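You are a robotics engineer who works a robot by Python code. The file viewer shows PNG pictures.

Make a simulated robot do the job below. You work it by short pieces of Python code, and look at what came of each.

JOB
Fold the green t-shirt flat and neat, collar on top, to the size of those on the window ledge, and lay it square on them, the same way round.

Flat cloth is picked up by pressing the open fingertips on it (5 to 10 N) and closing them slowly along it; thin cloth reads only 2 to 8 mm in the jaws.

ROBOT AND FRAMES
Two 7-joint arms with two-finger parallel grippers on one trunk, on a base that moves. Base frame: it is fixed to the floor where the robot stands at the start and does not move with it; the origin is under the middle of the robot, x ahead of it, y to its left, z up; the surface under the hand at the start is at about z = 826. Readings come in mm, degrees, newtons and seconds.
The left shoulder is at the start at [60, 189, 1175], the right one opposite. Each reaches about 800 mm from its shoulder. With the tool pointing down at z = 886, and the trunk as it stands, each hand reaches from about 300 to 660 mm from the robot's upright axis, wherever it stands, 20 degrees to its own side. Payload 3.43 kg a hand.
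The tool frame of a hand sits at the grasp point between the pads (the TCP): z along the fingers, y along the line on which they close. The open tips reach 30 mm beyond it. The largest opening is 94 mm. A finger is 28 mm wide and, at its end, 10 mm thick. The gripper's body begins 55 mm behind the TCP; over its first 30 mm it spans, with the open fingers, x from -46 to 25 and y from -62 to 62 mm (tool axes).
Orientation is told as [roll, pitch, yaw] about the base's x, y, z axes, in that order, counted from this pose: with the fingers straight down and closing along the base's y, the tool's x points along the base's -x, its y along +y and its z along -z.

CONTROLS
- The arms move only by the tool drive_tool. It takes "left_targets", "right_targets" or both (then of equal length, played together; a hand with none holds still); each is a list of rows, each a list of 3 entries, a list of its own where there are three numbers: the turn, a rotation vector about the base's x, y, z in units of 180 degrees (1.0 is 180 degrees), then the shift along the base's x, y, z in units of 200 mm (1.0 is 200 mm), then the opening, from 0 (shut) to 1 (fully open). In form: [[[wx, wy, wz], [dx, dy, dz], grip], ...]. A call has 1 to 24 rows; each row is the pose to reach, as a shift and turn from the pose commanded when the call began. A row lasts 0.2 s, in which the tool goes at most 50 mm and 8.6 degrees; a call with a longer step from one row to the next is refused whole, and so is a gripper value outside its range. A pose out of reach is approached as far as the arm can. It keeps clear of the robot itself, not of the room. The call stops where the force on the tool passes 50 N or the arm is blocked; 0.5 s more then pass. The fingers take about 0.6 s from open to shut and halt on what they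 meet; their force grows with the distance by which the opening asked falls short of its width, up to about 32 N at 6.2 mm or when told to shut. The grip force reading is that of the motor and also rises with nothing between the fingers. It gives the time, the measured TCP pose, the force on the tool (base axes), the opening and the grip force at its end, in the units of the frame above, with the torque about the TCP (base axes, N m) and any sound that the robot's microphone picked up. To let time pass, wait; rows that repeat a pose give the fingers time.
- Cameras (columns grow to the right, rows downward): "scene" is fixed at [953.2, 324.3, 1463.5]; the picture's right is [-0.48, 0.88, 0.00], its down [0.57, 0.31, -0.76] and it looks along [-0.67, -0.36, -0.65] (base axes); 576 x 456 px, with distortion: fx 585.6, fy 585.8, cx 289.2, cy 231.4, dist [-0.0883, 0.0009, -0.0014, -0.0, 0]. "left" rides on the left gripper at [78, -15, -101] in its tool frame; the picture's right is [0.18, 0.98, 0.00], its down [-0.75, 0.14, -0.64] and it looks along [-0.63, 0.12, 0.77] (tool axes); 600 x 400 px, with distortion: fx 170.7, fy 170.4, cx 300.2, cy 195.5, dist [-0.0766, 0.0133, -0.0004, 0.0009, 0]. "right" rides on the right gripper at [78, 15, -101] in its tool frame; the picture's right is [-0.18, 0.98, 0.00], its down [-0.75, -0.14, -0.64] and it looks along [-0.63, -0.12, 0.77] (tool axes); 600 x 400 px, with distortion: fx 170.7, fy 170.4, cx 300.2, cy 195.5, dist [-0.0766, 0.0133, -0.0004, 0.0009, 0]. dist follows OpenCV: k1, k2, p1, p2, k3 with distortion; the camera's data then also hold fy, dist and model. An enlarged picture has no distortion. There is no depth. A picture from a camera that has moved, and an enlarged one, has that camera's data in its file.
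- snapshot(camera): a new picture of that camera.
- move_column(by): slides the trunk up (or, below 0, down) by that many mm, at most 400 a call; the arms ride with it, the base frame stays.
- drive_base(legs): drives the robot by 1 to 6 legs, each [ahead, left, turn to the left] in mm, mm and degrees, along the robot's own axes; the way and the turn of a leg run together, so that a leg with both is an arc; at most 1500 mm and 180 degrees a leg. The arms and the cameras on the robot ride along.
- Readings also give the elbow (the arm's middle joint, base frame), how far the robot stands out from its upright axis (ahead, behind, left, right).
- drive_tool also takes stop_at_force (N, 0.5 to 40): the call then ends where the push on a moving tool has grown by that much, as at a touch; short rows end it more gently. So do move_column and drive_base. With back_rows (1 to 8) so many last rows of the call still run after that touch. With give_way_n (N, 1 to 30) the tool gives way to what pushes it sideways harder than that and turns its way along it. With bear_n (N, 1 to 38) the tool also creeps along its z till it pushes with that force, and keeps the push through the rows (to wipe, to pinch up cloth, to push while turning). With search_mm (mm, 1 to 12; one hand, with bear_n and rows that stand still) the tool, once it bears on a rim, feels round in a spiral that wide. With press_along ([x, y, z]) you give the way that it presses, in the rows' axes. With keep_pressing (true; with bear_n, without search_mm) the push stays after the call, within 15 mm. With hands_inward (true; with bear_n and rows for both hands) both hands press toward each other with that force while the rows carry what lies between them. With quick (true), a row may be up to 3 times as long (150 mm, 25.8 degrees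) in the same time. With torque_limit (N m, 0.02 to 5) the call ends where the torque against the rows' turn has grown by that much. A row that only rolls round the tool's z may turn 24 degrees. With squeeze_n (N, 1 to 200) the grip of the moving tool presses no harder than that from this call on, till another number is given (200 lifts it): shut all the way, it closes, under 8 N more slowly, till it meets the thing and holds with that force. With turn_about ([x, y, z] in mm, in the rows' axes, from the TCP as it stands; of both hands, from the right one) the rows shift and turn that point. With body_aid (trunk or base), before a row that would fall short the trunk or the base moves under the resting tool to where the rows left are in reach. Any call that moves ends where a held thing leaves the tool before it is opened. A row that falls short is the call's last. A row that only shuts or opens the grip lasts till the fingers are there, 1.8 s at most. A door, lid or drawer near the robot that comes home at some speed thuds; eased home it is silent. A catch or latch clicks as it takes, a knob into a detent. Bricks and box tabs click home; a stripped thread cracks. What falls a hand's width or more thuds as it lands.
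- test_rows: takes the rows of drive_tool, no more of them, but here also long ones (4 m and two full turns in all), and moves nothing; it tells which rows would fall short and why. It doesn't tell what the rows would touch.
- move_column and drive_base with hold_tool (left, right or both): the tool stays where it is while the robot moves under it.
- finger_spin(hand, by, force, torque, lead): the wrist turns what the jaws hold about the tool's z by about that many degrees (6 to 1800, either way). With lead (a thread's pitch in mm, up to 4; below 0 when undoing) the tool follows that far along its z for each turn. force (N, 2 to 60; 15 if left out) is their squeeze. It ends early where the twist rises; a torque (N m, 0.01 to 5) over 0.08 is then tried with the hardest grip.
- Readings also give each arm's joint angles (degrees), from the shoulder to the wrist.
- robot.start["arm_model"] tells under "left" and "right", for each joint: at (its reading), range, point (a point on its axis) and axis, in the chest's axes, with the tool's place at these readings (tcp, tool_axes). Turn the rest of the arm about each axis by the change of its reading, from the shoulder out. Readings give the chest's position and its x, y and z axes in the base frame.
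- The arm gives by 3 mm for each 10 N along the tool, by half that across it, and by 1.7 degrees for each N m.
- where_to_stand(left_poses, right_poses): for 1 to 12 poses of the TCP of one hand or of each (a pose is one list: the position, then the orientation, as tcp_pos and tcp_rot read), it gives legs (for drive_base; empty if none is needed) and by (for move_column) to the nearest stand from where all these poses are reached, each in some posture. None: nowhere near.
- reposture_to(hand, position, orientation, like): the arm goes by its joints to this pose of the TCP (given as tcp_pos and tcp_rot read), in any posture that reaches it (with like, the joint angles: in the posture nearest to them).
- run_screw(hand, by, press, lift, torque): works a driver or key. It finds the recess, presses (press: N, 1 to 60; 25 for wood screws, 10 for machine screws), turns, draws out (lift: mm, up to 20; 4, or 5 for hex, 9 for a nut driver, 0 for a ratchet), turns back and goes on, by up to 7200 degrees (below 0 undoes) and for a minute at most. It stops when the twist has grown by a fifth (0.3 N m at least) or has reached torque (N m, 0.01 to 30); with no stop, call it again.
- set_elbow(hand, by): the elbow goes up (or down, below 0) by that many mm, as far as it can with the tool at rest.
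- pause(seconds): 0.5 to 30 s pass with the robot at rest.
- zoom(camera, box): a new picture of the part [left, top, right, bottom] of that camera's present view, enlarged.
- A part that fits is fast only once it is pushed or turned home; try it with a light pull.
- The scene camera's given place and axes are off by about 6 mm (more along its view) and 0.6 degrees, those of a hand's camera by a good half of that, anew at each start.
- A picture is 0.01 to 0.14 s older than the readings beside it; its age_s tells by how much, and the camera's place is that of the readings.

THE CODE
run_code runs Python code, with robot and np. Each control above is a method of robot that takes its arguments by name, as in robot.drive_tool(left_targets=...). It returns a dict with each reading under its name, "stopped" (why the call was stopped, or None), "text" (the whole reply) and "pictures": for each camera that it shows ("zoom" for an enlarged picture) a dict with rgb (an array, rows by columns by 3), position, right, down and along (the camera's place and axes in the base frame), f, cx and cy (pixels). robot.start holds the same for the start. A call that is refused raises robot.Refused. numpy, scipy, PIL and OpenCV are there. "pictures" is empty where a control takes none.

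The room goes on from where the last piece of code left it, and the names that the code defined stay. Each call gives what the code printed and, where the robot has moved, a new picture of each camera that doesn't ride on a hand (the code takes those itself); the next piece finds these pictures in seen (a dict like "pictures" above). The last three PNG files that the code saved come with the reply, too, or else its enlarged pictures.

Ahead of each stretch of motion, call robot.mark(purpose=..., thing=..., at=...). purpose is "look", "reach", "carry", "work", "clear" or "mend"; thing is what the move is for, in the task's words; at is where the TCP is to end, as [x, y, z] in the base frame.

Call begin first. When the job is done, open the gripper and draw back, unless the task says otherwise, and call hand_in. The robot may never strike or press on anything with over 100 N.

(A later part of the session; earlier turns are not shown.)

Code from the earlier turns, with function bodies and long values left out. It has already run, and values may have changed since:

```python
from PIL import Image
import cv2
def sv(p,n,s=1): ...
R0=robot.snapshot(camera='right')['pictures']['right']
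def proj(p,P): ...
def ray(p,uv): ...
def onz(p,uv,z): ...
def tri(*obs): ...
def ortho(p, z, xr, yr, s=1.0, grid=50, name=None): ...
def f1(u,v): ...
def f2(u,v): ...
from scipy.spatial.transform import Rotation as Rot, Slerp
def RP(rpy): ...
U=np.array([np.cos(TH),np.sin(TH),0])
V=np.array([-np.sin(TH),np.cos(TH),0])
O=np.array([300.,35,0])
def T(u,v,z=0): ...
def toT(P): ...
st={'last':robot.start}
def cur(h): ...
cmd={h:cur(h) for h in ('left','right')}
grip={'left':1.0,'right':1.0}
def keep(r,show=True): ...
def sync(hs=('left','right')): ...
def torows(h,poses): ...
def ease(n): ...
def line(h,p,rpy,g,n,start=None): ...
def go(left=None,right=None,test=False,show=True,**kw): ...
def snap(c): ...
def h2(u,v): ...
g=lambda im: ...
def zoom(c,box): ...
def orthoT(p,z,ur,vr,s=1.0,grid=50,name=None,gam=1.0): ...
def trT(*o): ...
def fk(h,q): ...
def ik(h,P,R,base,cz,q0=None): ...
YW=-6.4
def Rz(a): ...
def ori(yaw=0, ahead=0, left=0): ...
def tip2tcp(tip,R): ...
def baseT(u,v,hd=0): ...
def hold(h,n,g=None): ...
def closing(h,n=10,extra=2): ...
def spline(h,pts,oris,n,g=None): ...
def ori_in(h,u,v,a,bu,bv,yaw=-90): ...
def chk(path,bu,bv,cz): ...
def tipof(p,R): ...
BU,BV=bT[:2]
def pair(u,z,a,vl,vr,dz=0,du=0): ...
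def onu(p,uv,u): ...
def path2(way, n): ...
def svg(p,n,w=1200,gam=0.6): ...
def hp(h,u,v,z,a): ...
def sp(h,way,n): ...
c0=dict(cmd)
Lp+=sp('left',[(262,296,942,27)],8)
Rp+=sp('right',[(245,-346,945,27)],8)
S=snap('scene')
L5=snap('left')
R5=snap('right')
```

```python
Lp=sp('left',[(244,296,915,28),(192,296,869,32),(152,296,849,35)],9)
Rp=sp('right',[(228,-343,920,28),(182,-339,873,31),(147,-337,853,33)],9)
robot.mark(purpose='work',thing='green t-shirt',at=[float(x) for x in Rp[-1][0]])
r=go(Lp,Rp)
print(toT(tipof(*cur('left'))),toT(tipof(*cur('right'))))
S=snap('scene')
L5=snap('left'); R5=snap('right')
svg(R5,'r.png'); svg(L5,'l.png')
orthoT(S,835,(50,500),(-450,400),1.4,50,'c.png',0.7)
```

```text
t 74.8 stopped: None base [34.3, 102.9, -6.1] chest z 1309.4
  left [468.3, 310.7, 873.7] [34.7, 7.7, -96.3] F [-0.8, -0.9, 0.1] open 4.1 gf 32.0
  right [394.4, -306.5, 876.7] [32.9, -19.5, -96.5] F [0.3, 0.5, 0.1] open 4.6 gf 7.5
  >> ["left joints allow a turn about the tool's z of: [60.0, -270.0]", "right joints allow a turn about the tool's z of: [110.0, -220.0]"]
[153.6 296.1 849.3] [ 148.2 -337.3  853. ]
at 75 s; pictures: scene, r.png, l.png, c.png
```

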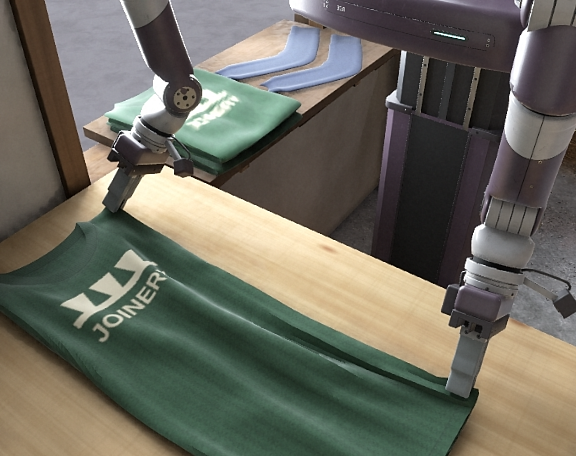

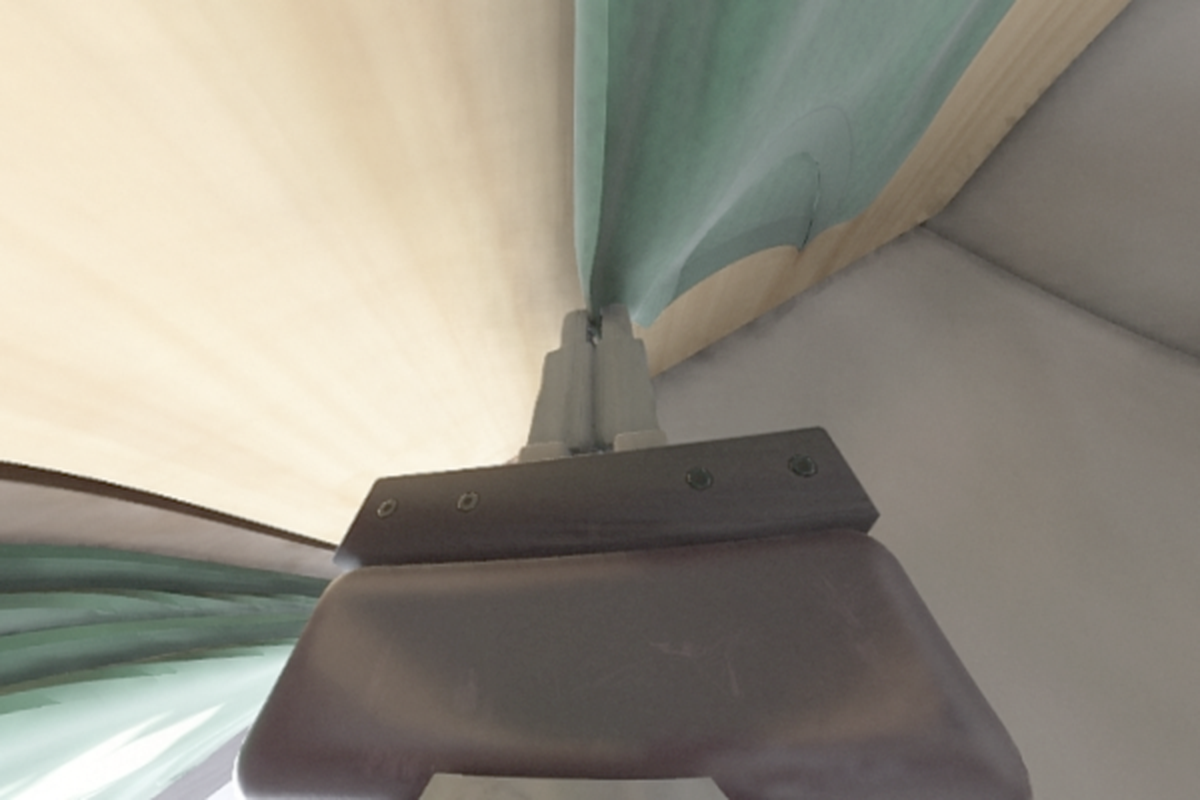

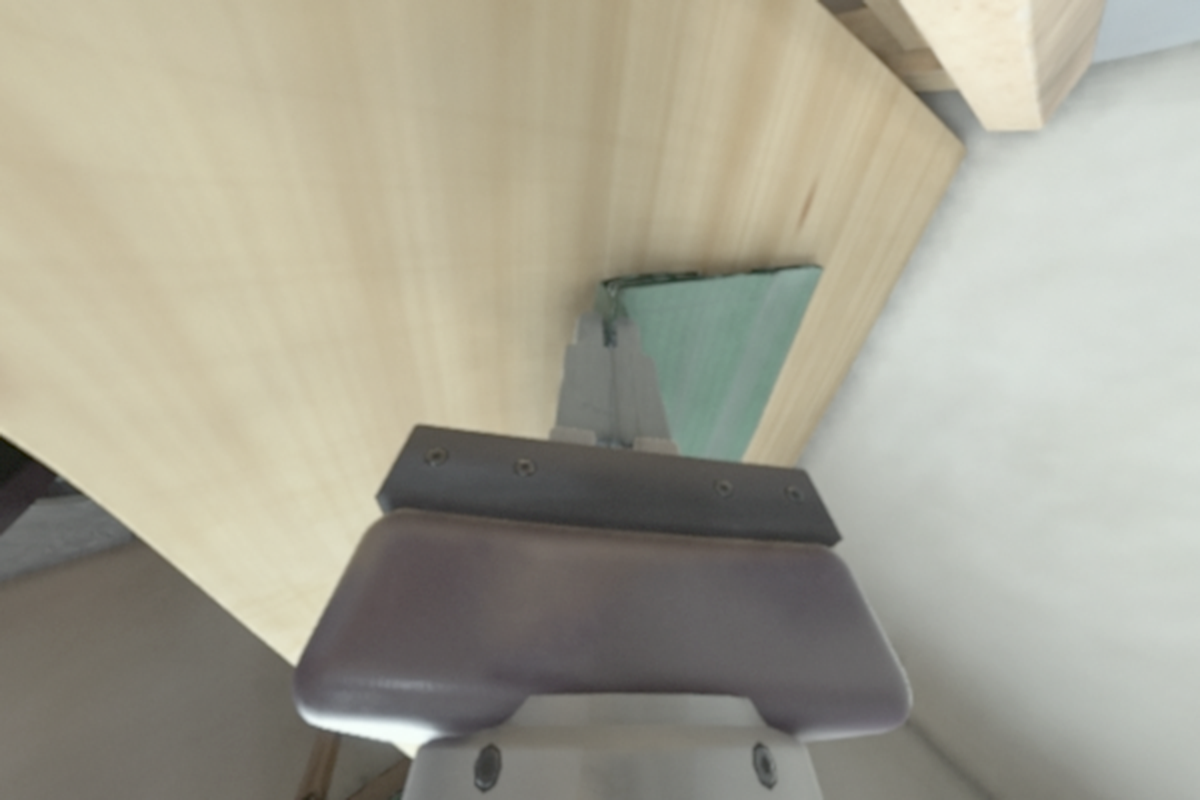

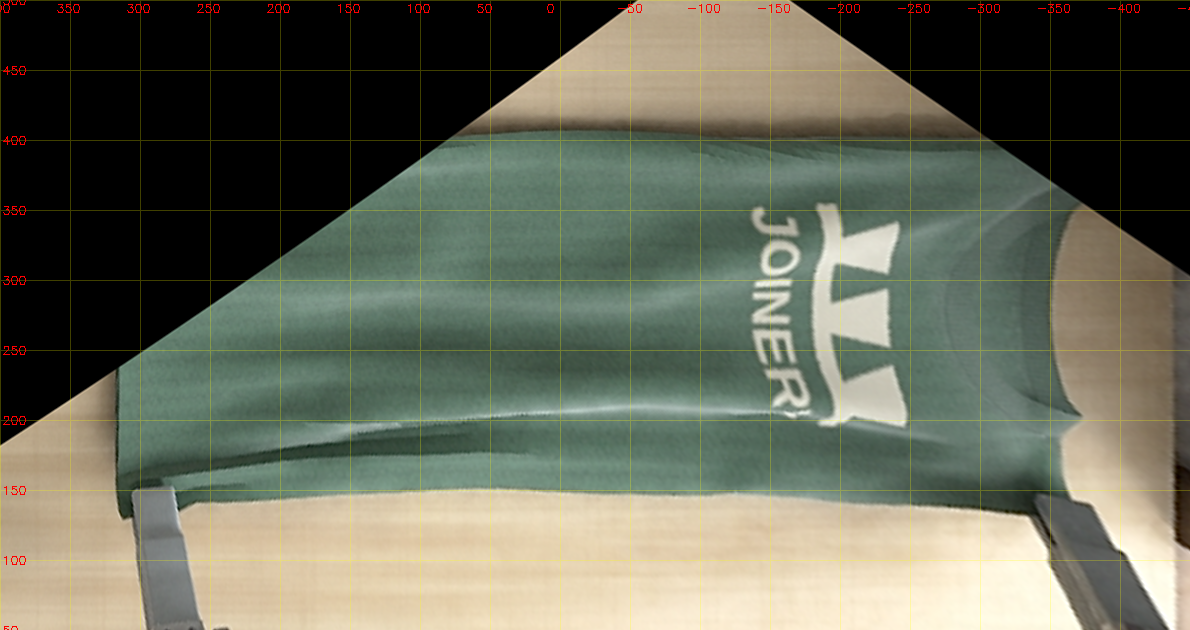

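```python
svg(zoom('scene',[120,220,400,400]),'z1.png',1200,0.7)
svg(zoom('left',[280,110,430,210]),'z2.png',1200,0.8)
svg(zoom('scene',[320,300,500,440]),'z3.png',1100,0.7)
print(toT(onz(L5,h2(822,266),832)),toT(onz(L5,h2(742,461),832)),toT(onz(L5,h2(603,281),832)))
print(toT(onz(R5,h2(1010,5),832)),toT(onz(R5,h2(855,218),832)),toT(onz(R5,h2(800,250),832)))
```

```text
[398.  314.9 832. ] [415.7  73.2 832. ] [163.8 315.9 832. ]
[ 462.3 -248.2  832. ] [ 428.1 -372.2  832. ] [ 351.7 -377.5  832. ]
at 76 s; pictures: z1.png, z2.png, z3.png
```

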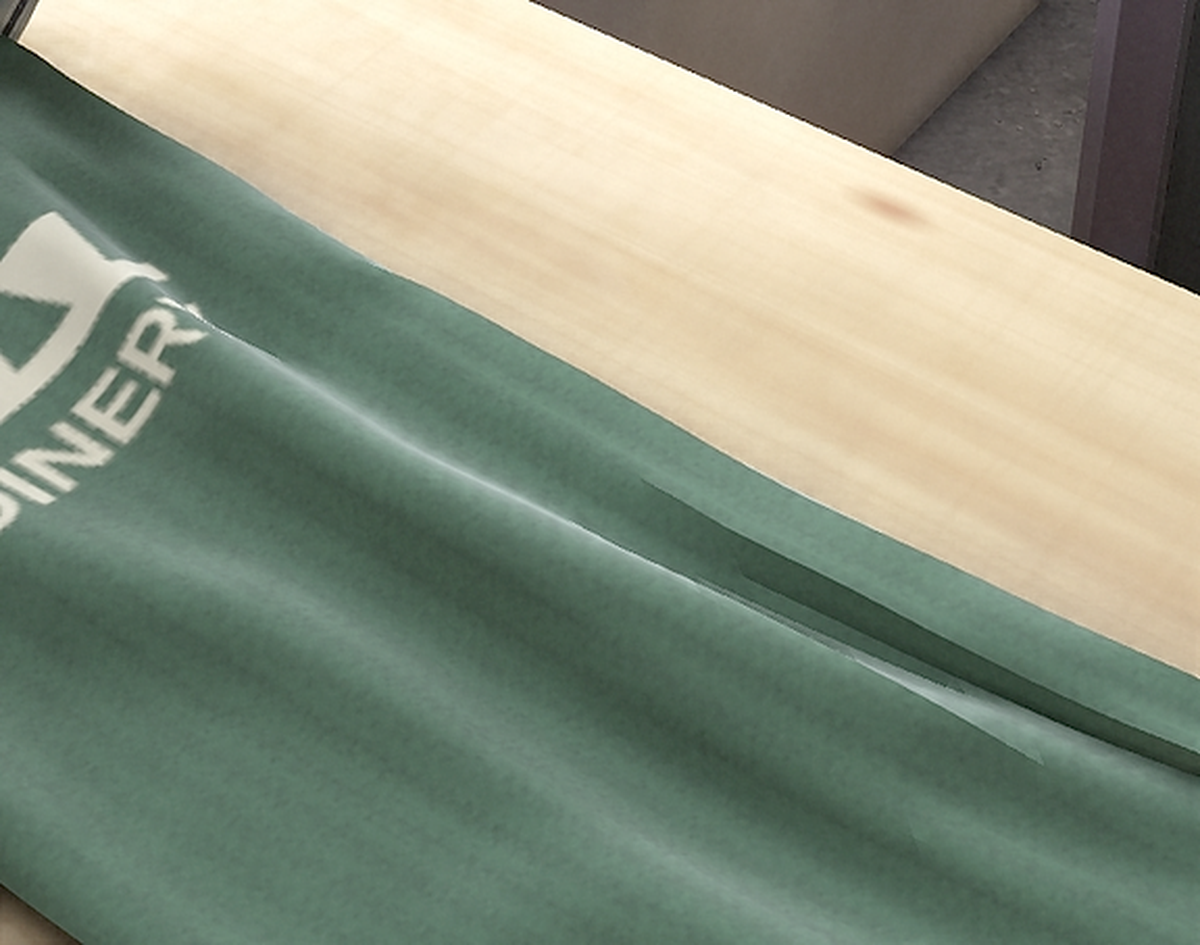

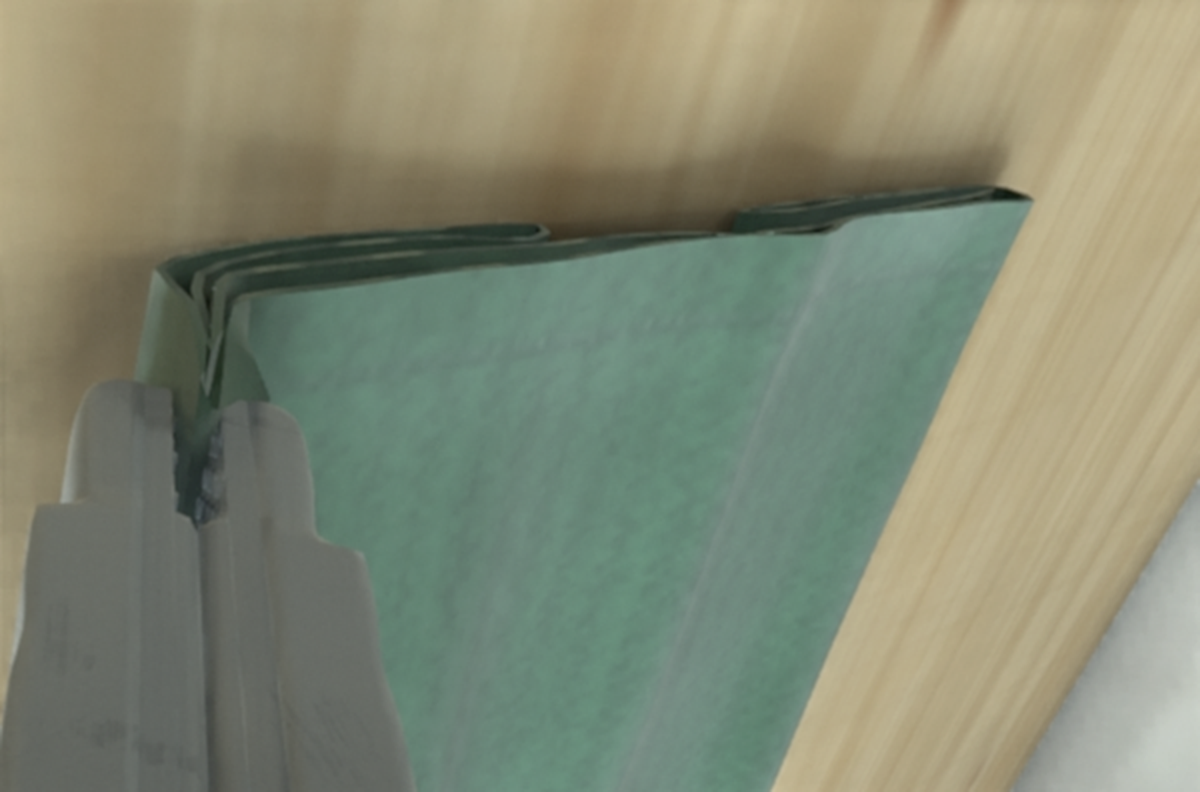

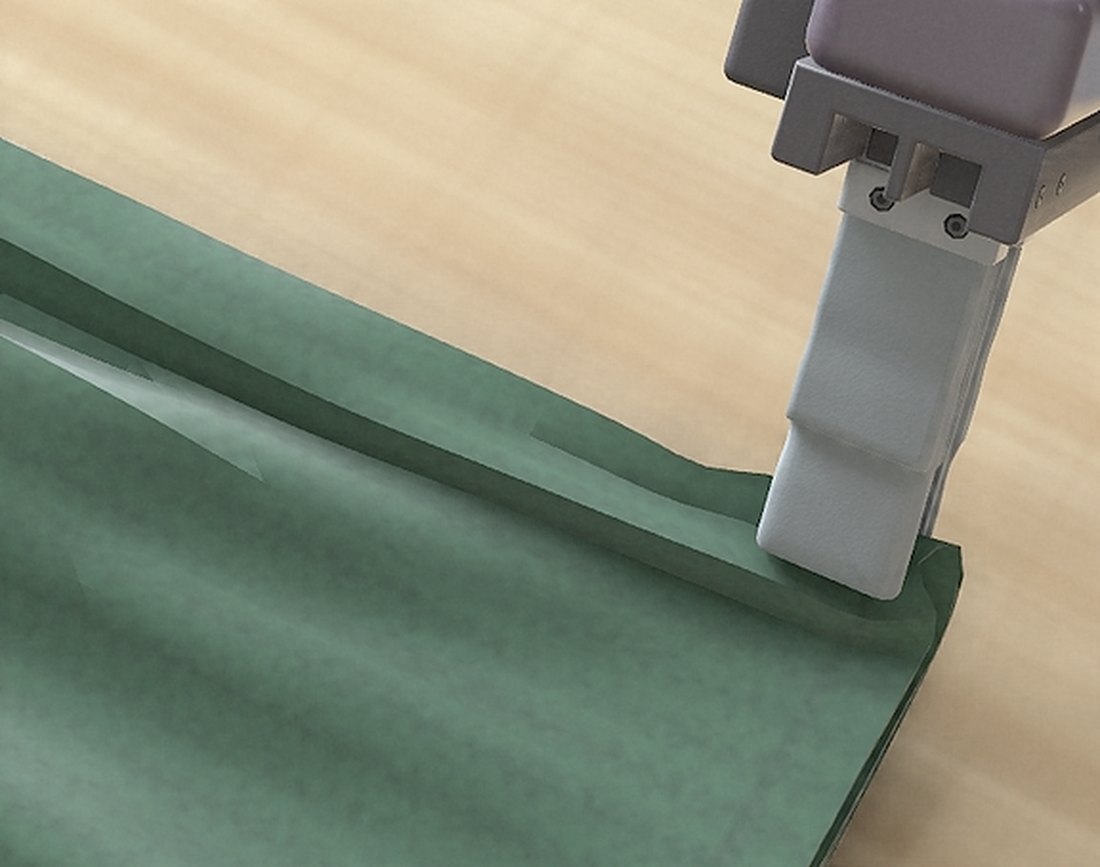

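```python
Lp=sp('left',[(150,310,853,35)],4); Rp=sp('right',[(146,-355,857,33)],4)
robot.mark(purpose='work',thing='green t-shirt side fold',at=[float(x) for x in Rp[-1][0]])
r=go(Lp,Rp)
S=snap('scene')
orthoT(S,835,(50,500),(-450,400),1.4,50,'c.png',0.7)
```

```text
t 77.5 stopped: None base [34.3, 102.9, -6.1] chest z 1309.4
  left [467.9, 324.0, 877.2] [34.9, 9.1, -96.4] F [-1.0, -3.7, 0.1] open 4.1 gf 32.3
  right [391.4, -322.7, 879.4] [33.0, -21.3, -96.3] F [0.7, 3.2, 0.1] open 4.6 gf 7.3
  >> ["left joints allow a turn about the tool's z of: [60.0, -270.0]", "right joints allow a turn about the tool's z of: [110.0, -220.0]"]
at 78 s; pictures: scene, c.png
```

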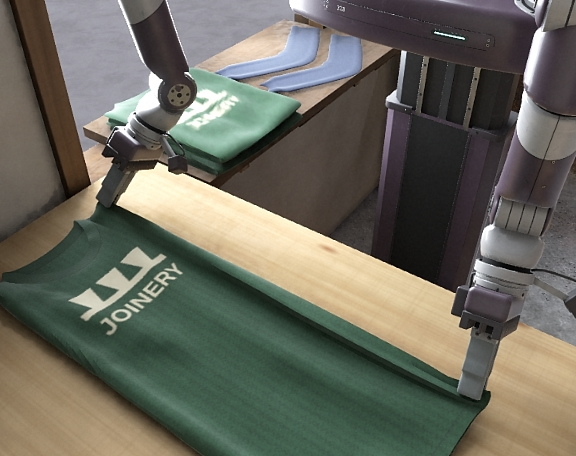

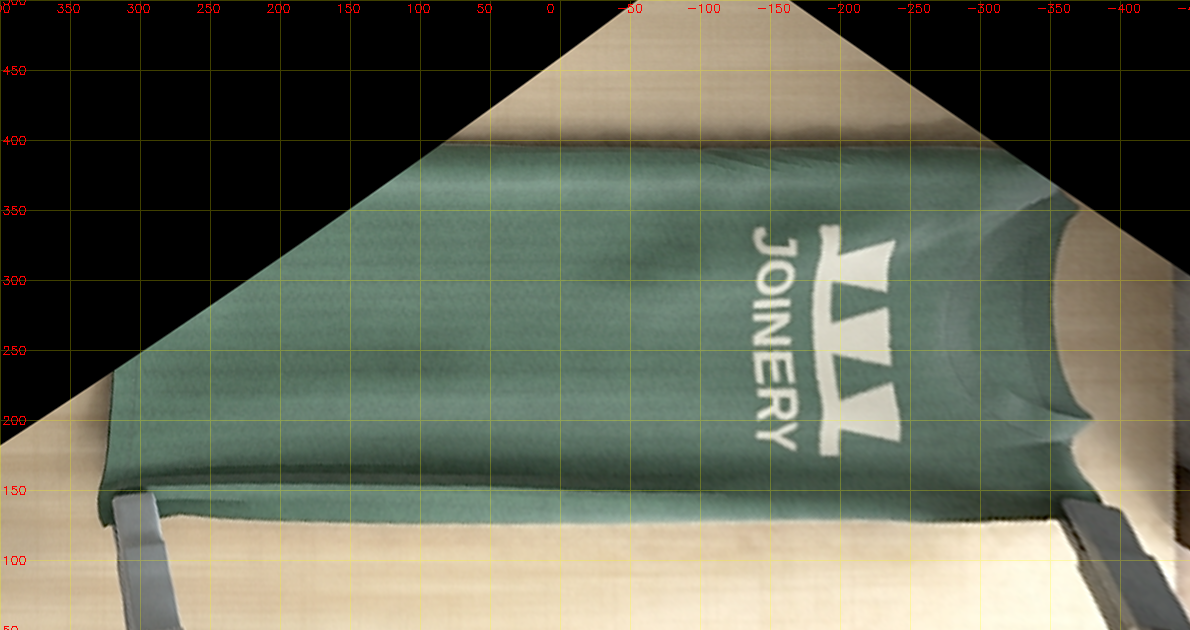

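```python
Lp=sp('left',[(146,296,845,42)],4); Rp=sp('right',[(143,-338,849,38)],4)
robot.mark(purpose='work',thing='green t-shirt side fold',at=[float(x) for x in Rp[-1][0]])
r=go(Lp,Rp)
robot.mark(purpose='clear',thing='green t-shirt',at=[float(x) for x in Rp[-1][0]+[-45,15,65]])
def release(h,back=70,up=15,g1=0.2,g2=0.3,n=5):
    p,R=cmd[h]; d=R.apply([0,0,1.]); 
    return [(p,R,g1)]+[(p+d*back*t+np.array([0,0,up*t]),R,g1+(g2-g1)*t) for t in ease(n)]
r=go(release('left'),release('right'))
S=snap('scene')
orthoT(S,835,(50,500),(-450,400),1.4,50,'c.png',0.7)
L5=snap('left'); R5=snap('right')
svg(R5,'r.png'); svg(L5,'l.png')
```

```text
t 78.7 stopped: None base [34.3, 102.9, -6.1] chest z 1309.7
  left [459.3, 311.2, 867.1] [41.8, 10.0, -96.4] F [-0.4, -0.5, 0.5] open 4.1 gf 32.0
  right [388.1, -305.3, 869.6] [38.0, -24.5, -96.5] F [-0.1, -0.1, 0.6] open 4.6 gf 7.2
  >> ["left joints allow a turn about the tool's z of: [60.0, -270.0]", "right joints allow a turn about the tool's z of: [110.0, -220.0]"]
t 81.2 stopped: None base [34.3, 102.9, -6.1] chest z 1309.7
  left [411.9, 308.0, 932.6] [41.6, 10.0, -96.4] F [-0.9, -0.6, 0.0] open 27.0 gf 0.0
  right [348.3, -278.7, 935.1] [37.8, -24.3, -96.4] F [0.1, 0.4, 0.3] open 26.5 gf 0.1
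  >> ["left joints allow a turn about the tool's z of: [60.0, -270.0]", "right joints allow a turn about the tool's z of: [110.0, -220.0]"]
at 81 s; pictures: scene, c.png, r.png, l.png
```

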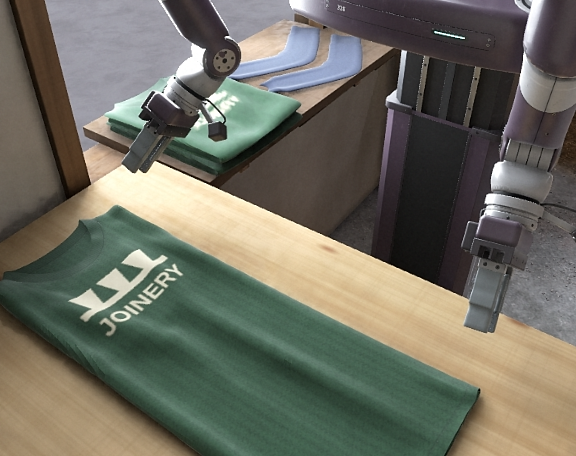

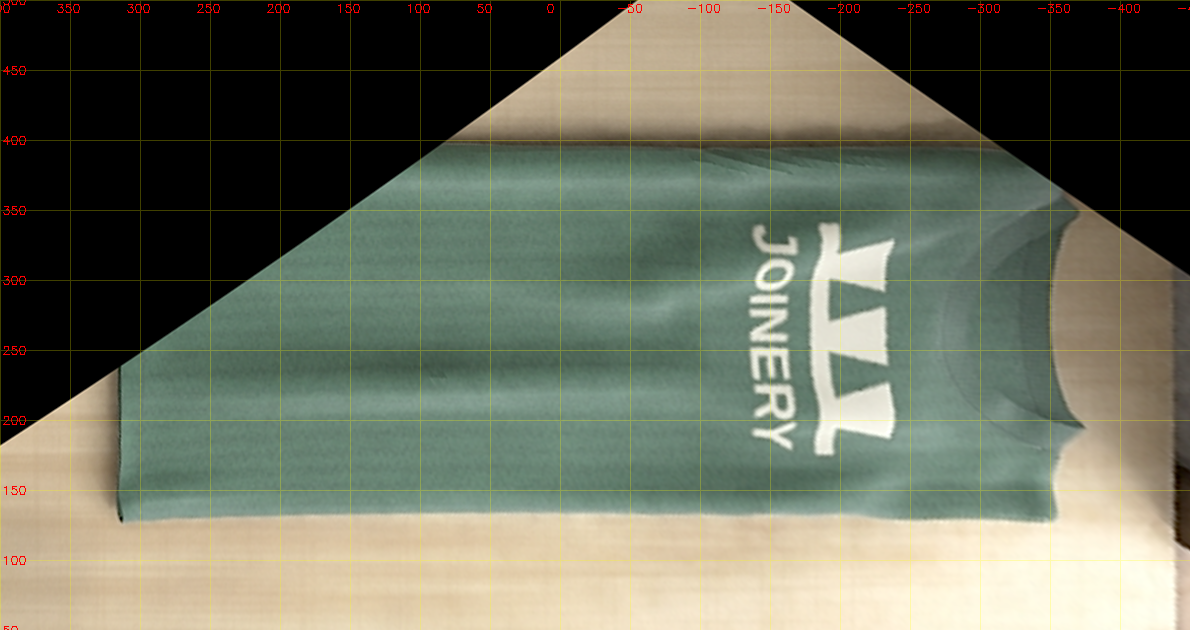

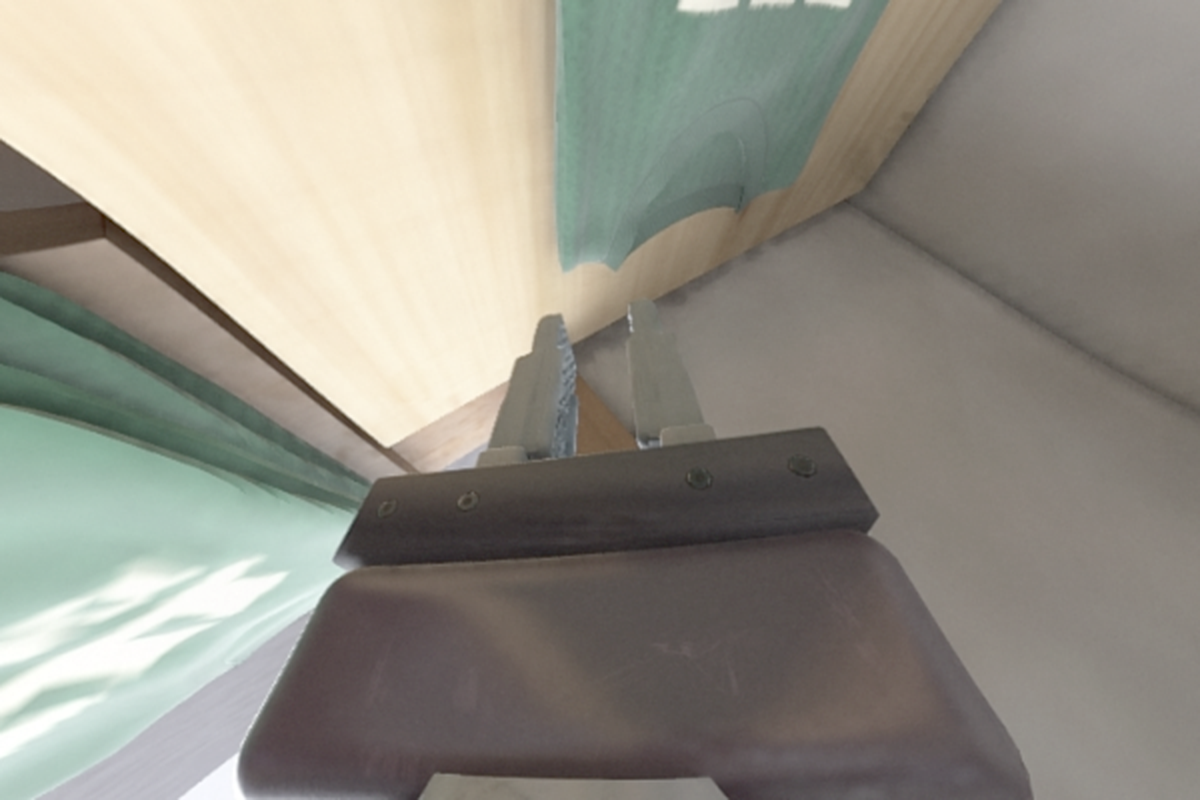

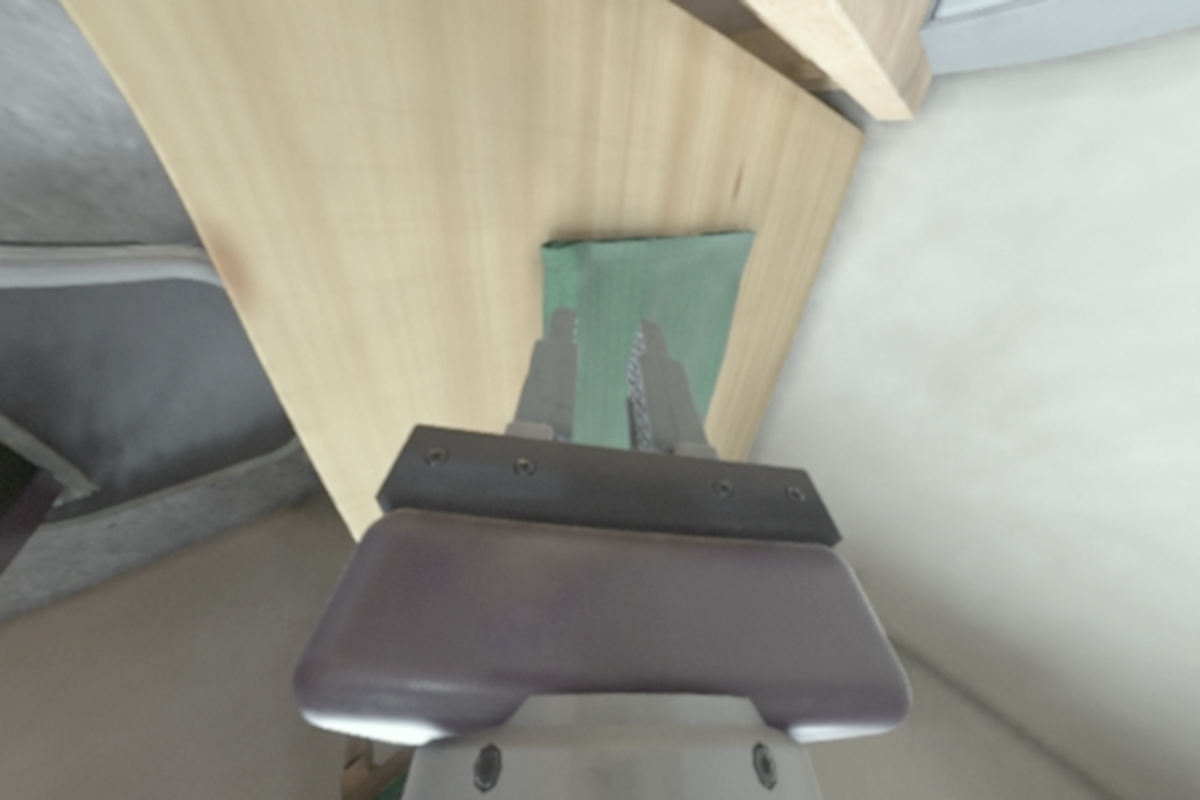

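```python
def onv(p,uv,v):
    d=ray(p,uv); o=p['position']; t=(v-(o-O)@V)/(d@V); return toT(o+t*d)
# what of the window plane has been seen: re-project earlier pictures on v=-520
def wall(p,v,ur,zr,s=0.6):
    us=ur[1]-np.arange(int((ur[1]-ur[0])*s))/s; zs=zr[1]-np.arange(int((zr[1]-zr[0])*s))/s
    A,Zz=np.meshgrid(us,zs); P=O+A[...,None]*U+v*V+Zz[...,None]*np.array([0,0,1.])
    uv=proj(p,P).astype(np.float32); im=cv2.remap(p['rgb'],uv[...,0],uv[...,1],cv2.INTER_LINEAR)
    for z in range(zr[0],zr[1],100): cv2.putText(im,str(z),(2,int((zr[1]-z)*s)),0,0.4,(255,0,0),1)
    for u in range(ur[0],ur[1],100): cv2.putText(im,str(u),(int((ur[1]-u)*s),12),0,0.4,(255,0,0),1)
    return im
Image.fromarray(np.hstack([wall(p,-470,(-500,300),(700,1900),0.5) for p in (R0,R5,L5)])).save('a.png')
print('other table leg',toT(onz(S,(510,220),0)))
print(robot.start['text'][-200:])
for name,bu,bv,hd,cz in [('pinch',-170,150,-45,1310),('pinch',-170,150,-45,1250)]:
    for h,u in (('left',377),('right',151)):
        for z in (858,1000,1240):
            q,e=ik(h,T(u,-17,z),ori(0),baseT(bu,bv,hd),cz); print(name,cz,h,z,round(e,1),np.round(q))
```

```text
other table leg [-1349.     60.4     0. ]
, 243.0]
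robot x, y, heading: [2.3, 2.9, -0.1]
stands out: [500.0, 230.0, 300.0, 260.0]
chest position: [1.3, 0.2, 1174.7]
chest axes: [[1.0, 0.0, -0.0011], [0.0, 1.0, -0.0002], [0.0011, 0.0002, 1.0]]
pinch 1310 left 858 0.0 [10. 78. 17. 60.  0. 24. 35.]
pinch 1310 left 1000 0.0 [10. 52. 21. 77.  0. 30. 35.]
pinch 1310 left 1240 11.9 [ 10.  38. -12.  98.   0.  54.  35.]
pinch 1310 right 858 0.0 [-46.  75.  14.  76.   0.  14.   1.]
pinch 1310 right 1000 0.0 [-46.  50.  16.  92.   0.  22.   1.]
pinch 1310 right 1240 0.0 [-46.  25.   4.  97.   0.  54.   1.]
pinch 1250 left 858 0.0 [10. 66. 20. 69.  0. 25. 35.]
pinch 1250 left 1000 0.0 [10. 44. 20. 81.  0. 36. 35.]
pinch 1250 left 1240 41.7 [ 10.  31. -12. 101.   0.  54.  35.]
pinch 1250 right 858 0.0 [-46.  64.  16.  84.   0.  16.   1.]
pinch 1250 right 1000 0.0 [-46.  42.  14.  96.   0.  28.   1.]
pinch 1250 right 1240 30.0 [-46.  26. -12. 108.   0.  54.   1.]
at 81 s; pictures: a.png
```

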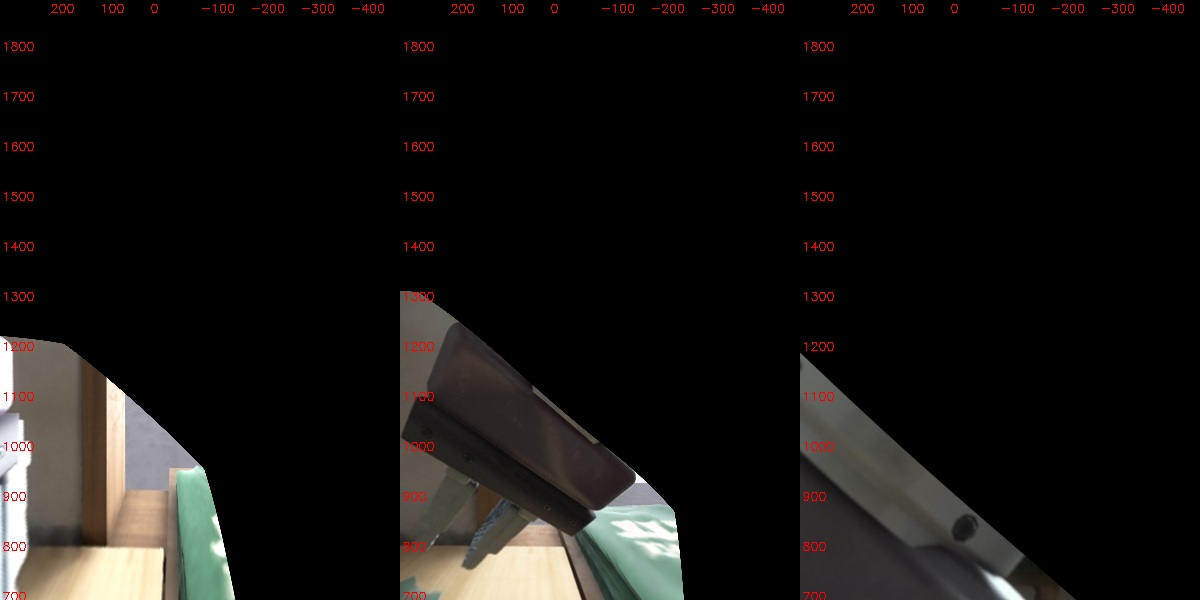

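```python
def rel2T(x,y,z,bu,bv,hd):
    c,s=np.cos(np.radians(hd)),np.sin(np.radians(hd)); return T(bu+c*x-s*y,bv+s*x+c*y,z)
def T2rel(u,v,bu,bv,hd):
    c,s=np.cos(np.radians(hd)),np.sin(np.radians(hd)); du,dv=u-bu,v-bv; return c*du+s*dv,-s*du+c*dv
hd0=st['last']['robot x, y, heading'][2]-YW
xl,yl=T2rel(377,-17,-170,150,-45); xr,yr=T2rel(151,-17,-170,150,-45)
Lp=line('left',rel2T(xl,yl,965,BU,BV,hd0),ori(-135+hd0),0.6,22)
Rp=line('right',rel2T(xr,yr,965,BU,BV,hd0),ori(45+hd0),0.6,22)
r=go(Lp,Rp,test=True)
def leg_to(u,v,hd):
    x,y,h=st['last']['robot x, y, heading']; b=toT([x,y,0]); h-=YW
    dx,dy=T2rel(u,v,b[0],b[1],h); th=np.radians(hd-h)
    if abs(th)<1e-3: return [float(dx),float(dy),0.]
    k=(th/2)/np.sin(th/2); c,s=np.cos(-th/2),np.sin(-th/2)
    return [float(k*(c*dx-s*dy)),float(k*(s*dx+c*dy)),float(hd-h)]
print(leg_to(-170,150,-45))
if 'every row' in r['text']:
    robot.mark(purpose='reach',thing='green t-shirt middle',at=[float(x) for x in T(377,-17,860)])
    r=go(Lp,Rp); print(r['left_joint angles'],r['right_joint angles'])
```

```text
left hand would fall short: row 18, 19, 20, 21, 22 (row 18: joint 5 at its end (1 is at the shoulder); short by 4.0 mm and 1.0 degrees; another posture of the arm reaches the last pose; with body_aid the robot looks for a place from which the rows are in reach)
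right hand would fall short: row 20, 21, 22 (row 20: joint 5 at its end (1 is at the shoulder); short by 11.0 mm and 3.0 degrees; another posture of the arm reaches the last pose; with body_aid the robot looks for a place from which the rows are in reach)
[52.69852258897864, 146.13244899413922, -45.3]
at 81 s; pictures: scene
```

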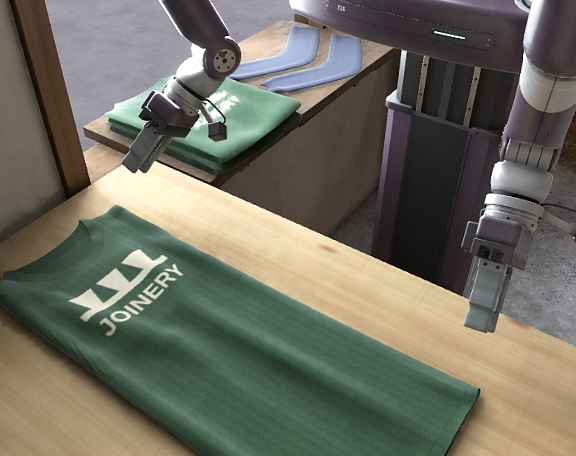

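```python
def shoulder(h):
    r=st['last']; c=np.array(r['chest position']); A=np.array(r['chest axes'])
    hd=np.radians(r['robot x, y, heading'][2]); s=189 if h=='left' else -189
    return c+np.array([58.8*np.cos(hd)-s*np.sin(hd),58.8*np.sin(hd)+s*np.cos(hd),0])
def azim(h,p): d=np.asarray(p)-shoulder(h); return np.degrees(np.arctan2(d[1],d[0]))
def Rplane(al,t,psi): return Rz(al)*Rot.from_euler('y',-t,degrees=True)*Rz(psi-al)
def decomp(h,p,R):
    al=azim(h,p); z=R.apply([0,0,-1.]); zz=Rz(-al).apply(z); t=np.degrees(np.arctan2(zz[0],-zz[2]))
    M=(Rz(al)*Rot.from_euler('y',-t,degrees=True)).inv()*R; return t,M.as_euler('xyz',degrees=True)[2]+al
def pline(h,way,n,g=None):
    # way: (tcp, tilt, world yaw); lean stays in the arm's plane
    from scipy.interpolate import PchipInterpolator
    p0,R0_=cmd[h]; t0,s0=decomp(h,p0,R0_); s0+=360*np.round((way[0][2]-s0)/360)
    X=np.array([[*p0,t0,s0]]+[[*w[0],w[1],w[2]] for w in way],float)
    seg=np.sqrt((np.diff(X[:,:3],axis=0)**2).sum(1)+(4*np.diff(X[:,4]))**2)+1e-3
    d=np.r_[0,np.cumsum(seg)]; d/=d[-1]; f=PchipInterpolator(d,X); g0=grip[h]; g=g0 if g is None else g
    out=[]
    for t in ease(n):
        x=f(min(t,1)); out.append((x[:3],Rplane(azim(h,x[:3]),x[3],x[4]),g0+(g-g0)*t))
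    return out
print(decomp('left',*cmd['left']),decomp('right',*cmd['right']),st['last']['left_joint angles'],st['last']['right_joint angles'])
Lp=pline('left',[(rel2T(xl,yl,965,BU,BV,hd0),0,YW-135+hd0)],22,0.6)
Rp=pline('right',[(rel2T(xr,yr,965,BU,BV,hd0),0,YW+45+hd0)],22,0.6)
r=go(Lp,Rp,test=True)
if 'every row' in r['text']:
    robot.mark(purpose='reach',thing='green t-shirt middle',at=[float(x) for x in T(377,-17,860)])
    r=go(Lp,Rp); print(r['left_joint angles'],r['right_joint angles'])
```

```text
(np.float64(42.95411271764535), np.float64(-100.18352361714001)) (np.float64(44.06709303098941), np.float64(-88.02732703883503)) [11.2, 47.9, 59.2, 102.4, -0.2, -72.1, -105.1] [28.3, 48.8, 54.5, 100.9, -0.2, -68.2, 53.5]
every row is in reach
t 87.3 stopped: None base [34.3, 102.9, -6.1] chest z 1309.5
  left [567.0, 315.9, 963.7] [-0.1, 0.0, -141.0] F [-0.5, -0.2, 0.3] open 57.1 gf 0.0
  right [390.1, 174.2, 963.5] [0.1, 0.1, 38.8] F [-0.1, -0.1, 0.1] open 57.6 gf 0.0
  >> ["left joints allow a turn about the tool's z of: [20.0, -310.0]", "right joints allow a turn about the tool's z of: [170.0, -170.0]"]
[10.2, 57.8, 19.1, 76.5, -0.3, 26.5, -144.7] [-46.5, 52.9, 21.7, 86.4, 0.2, 18.9, 1.3]
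at 87 s; pictures: scene
```

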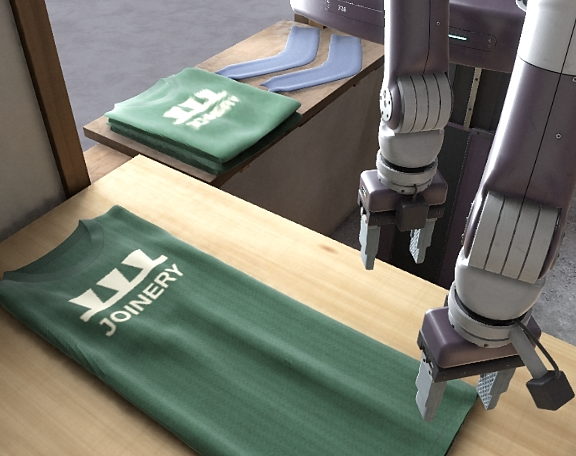

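```python
ZS0=zoom('scene',[70,50,330,200]); Sref=snap('scene')
orthoT(ZS0,850,(-400,50),(-680,-180),2,50,'a.png')
r=keep(robot.drive_base(legs=[leg_to(-170,150,-45)])); sync()
bT=toT([*r['robot x, y, heading'][:2],0]); BU,BV=bT[:2]; print(bT,r['robot x, y, heading'][2]-YW)
print(toT(cur('left')[0]),toT(cur('right')[0]))
L6=snap('left'); R6=snap('right')
orthoT(L6,834,(50,500),(-400,400),1.4,50,'b.png',0.7)
orthoT(R6,834,(50,500),(-400,400),1.4,50,'c.png',0.7)
```

```text
t 89.9 stopped: None base [147.1, 201.8, -52.2] chest z 1309.7
  left [670.4, -32.0, 964.8] [-0.1, 0.1, 173.1] F [-0.3, 0.6, 0.5] open 57.1 gf 0.1
  right [445.7, -4.8, 964.3] [0.1, 0.0, -7.1] F [-0.3, 0.1, 0.3] open 57.6 gf 0.0
[-170.5  148.7    0. ] -45.800000000000004
[375.6 -25.3 964.8] [149.2 -23.3 964.3]
at 90 s; pictures: scene, a.png, b.png, c.png
```

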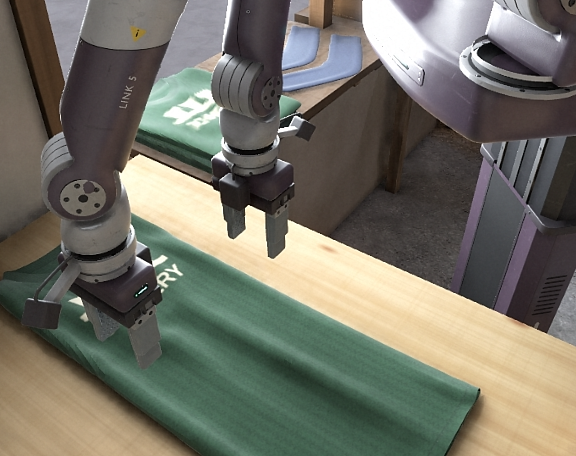

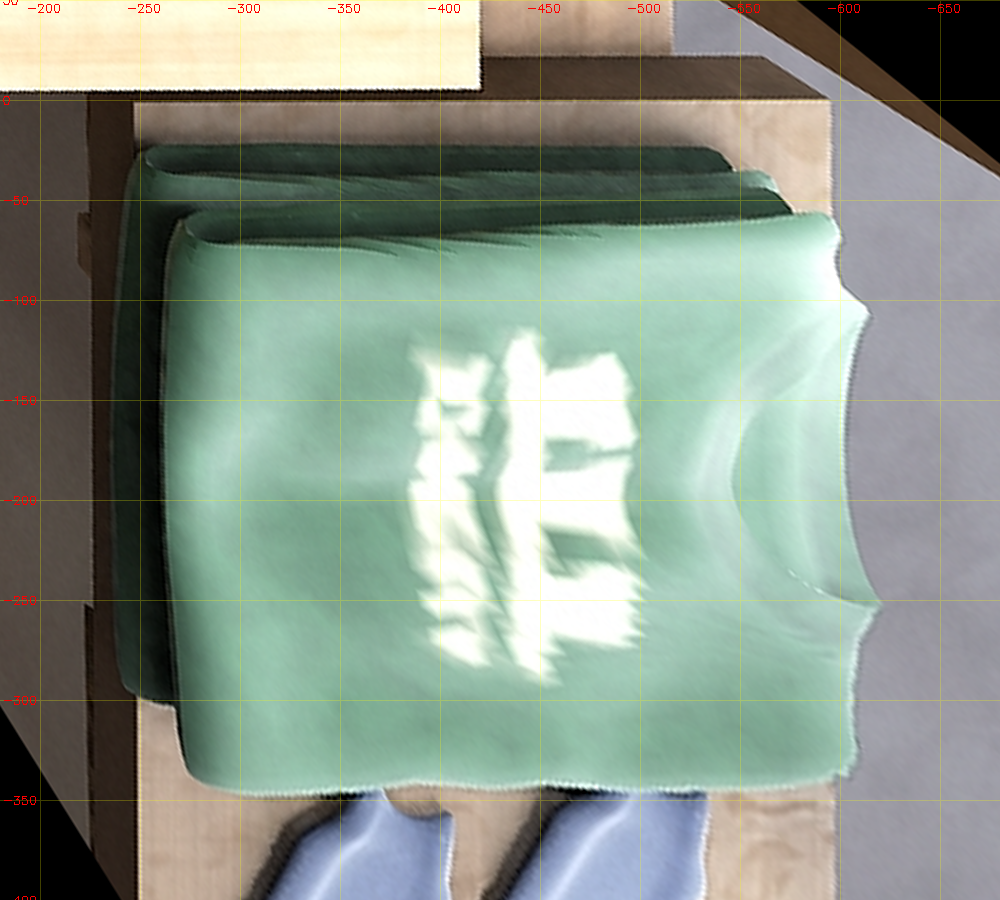

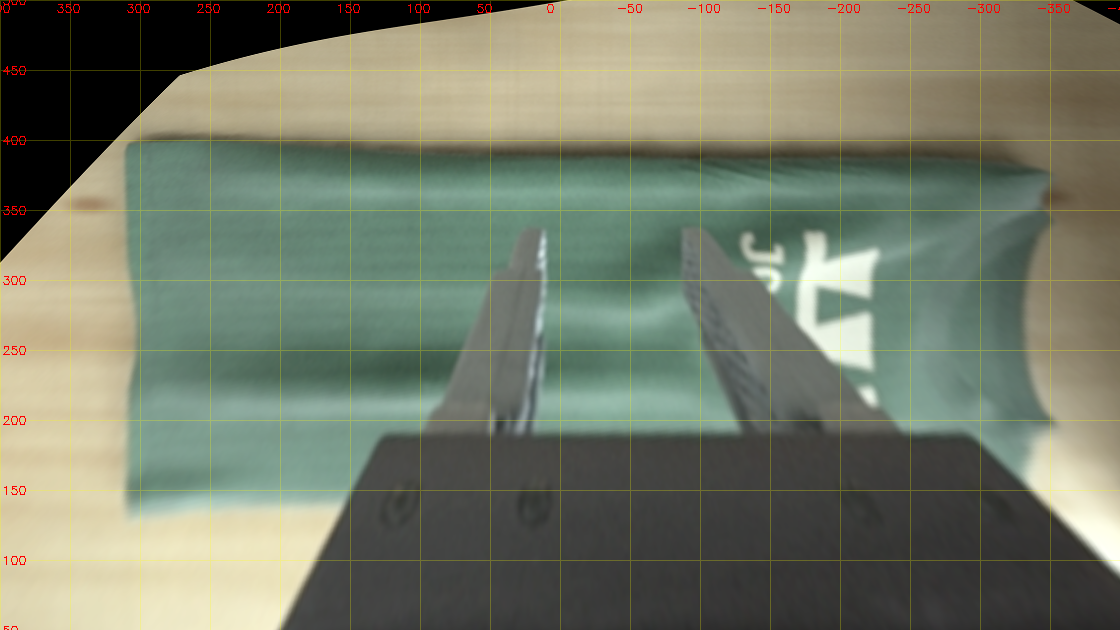

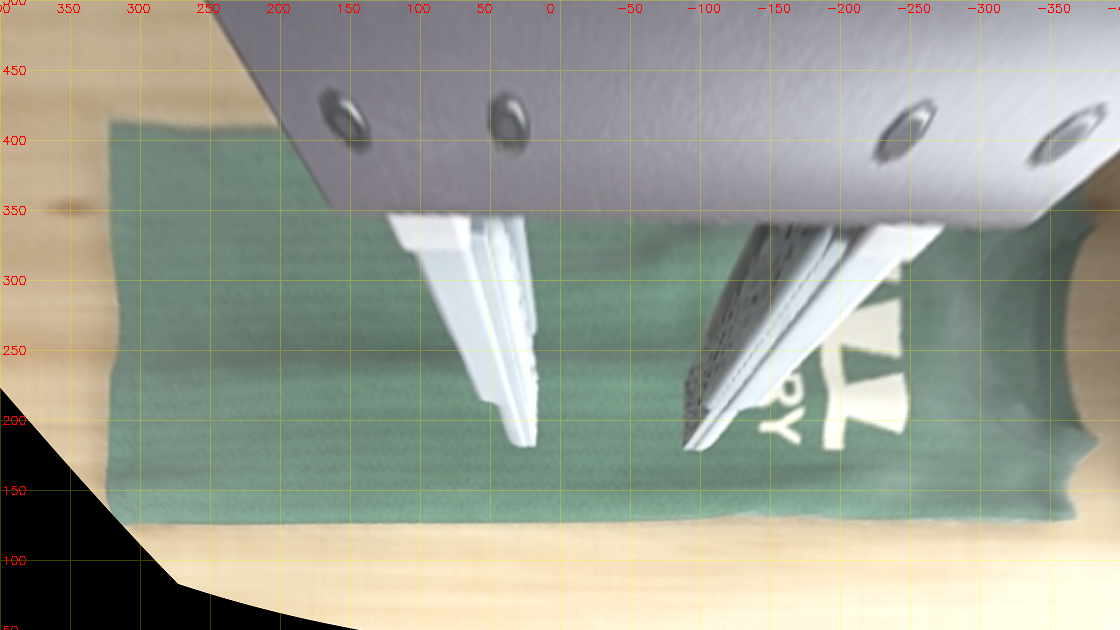

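```python
Lp=line('left',T(367,-15,871),ori(180),0.6,5); Rp=line('right',T(147,-19,879),ori(0),0.6,5)
robot.mark(purpose='reach',thing='green t-shirt middle',at=[float(x) for x in T(367,-15,862)])
r=go(Lp,Rp)
r=go(hold('left',5),hold('right',5),bear_n=7)
print(toT(cur('left')[0]),toT(cur('right')[0]))
svg(zoom('left',[200,80,400,213]),'l.png',1000,0.7); svg(zoom('right',[200,80,400,213]),'r.png',1000,0.7)
```

```text
t 91.8 stopped: None base [147.2, 201.8, -52.2] chest z 1309.7
  left [664.2, -20.5, 870.3] [0.1, -0.3, 173.7] F [-0.4, 0.5, 0.5] open 56.1 gf 0.0
  right [445.1, -0.4, 878.3] [0.0, -0.1, -6.5] F [0.0, 0.0, 0.2] open 57.6 gf 0.0
  >> ["left joints allow a turn about the tool's z of: [20.0, -310.0]", "right joints allow a turn about the tool's z of: [170.0, -170.0]"]
t 93.1 stopped: None base [147.2, 201.8, -52.2] chest z 1309.7
  left [664.4, -20.4, 862.2] [0.1, -0.3, 173.7] F [0.0, 0.1, 2.1] open 56.1 gf 0.0
  right [444.8, 0.1, 868.4] [0.0, 0.1, -6.5] F [0.0, 0.1, 0.4] open 54.6 gf 0.3
  >> ["left joints allow a turn about the tool's z of: [20.0, -310.0]", "right joints allow a turn about the tool's z of: [170.0, -170.0]"]
[368.3 -14.4 862.2] [147.8 -18.5 868.4]
at 93 s; pictures: scene, l.png, r.png
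```

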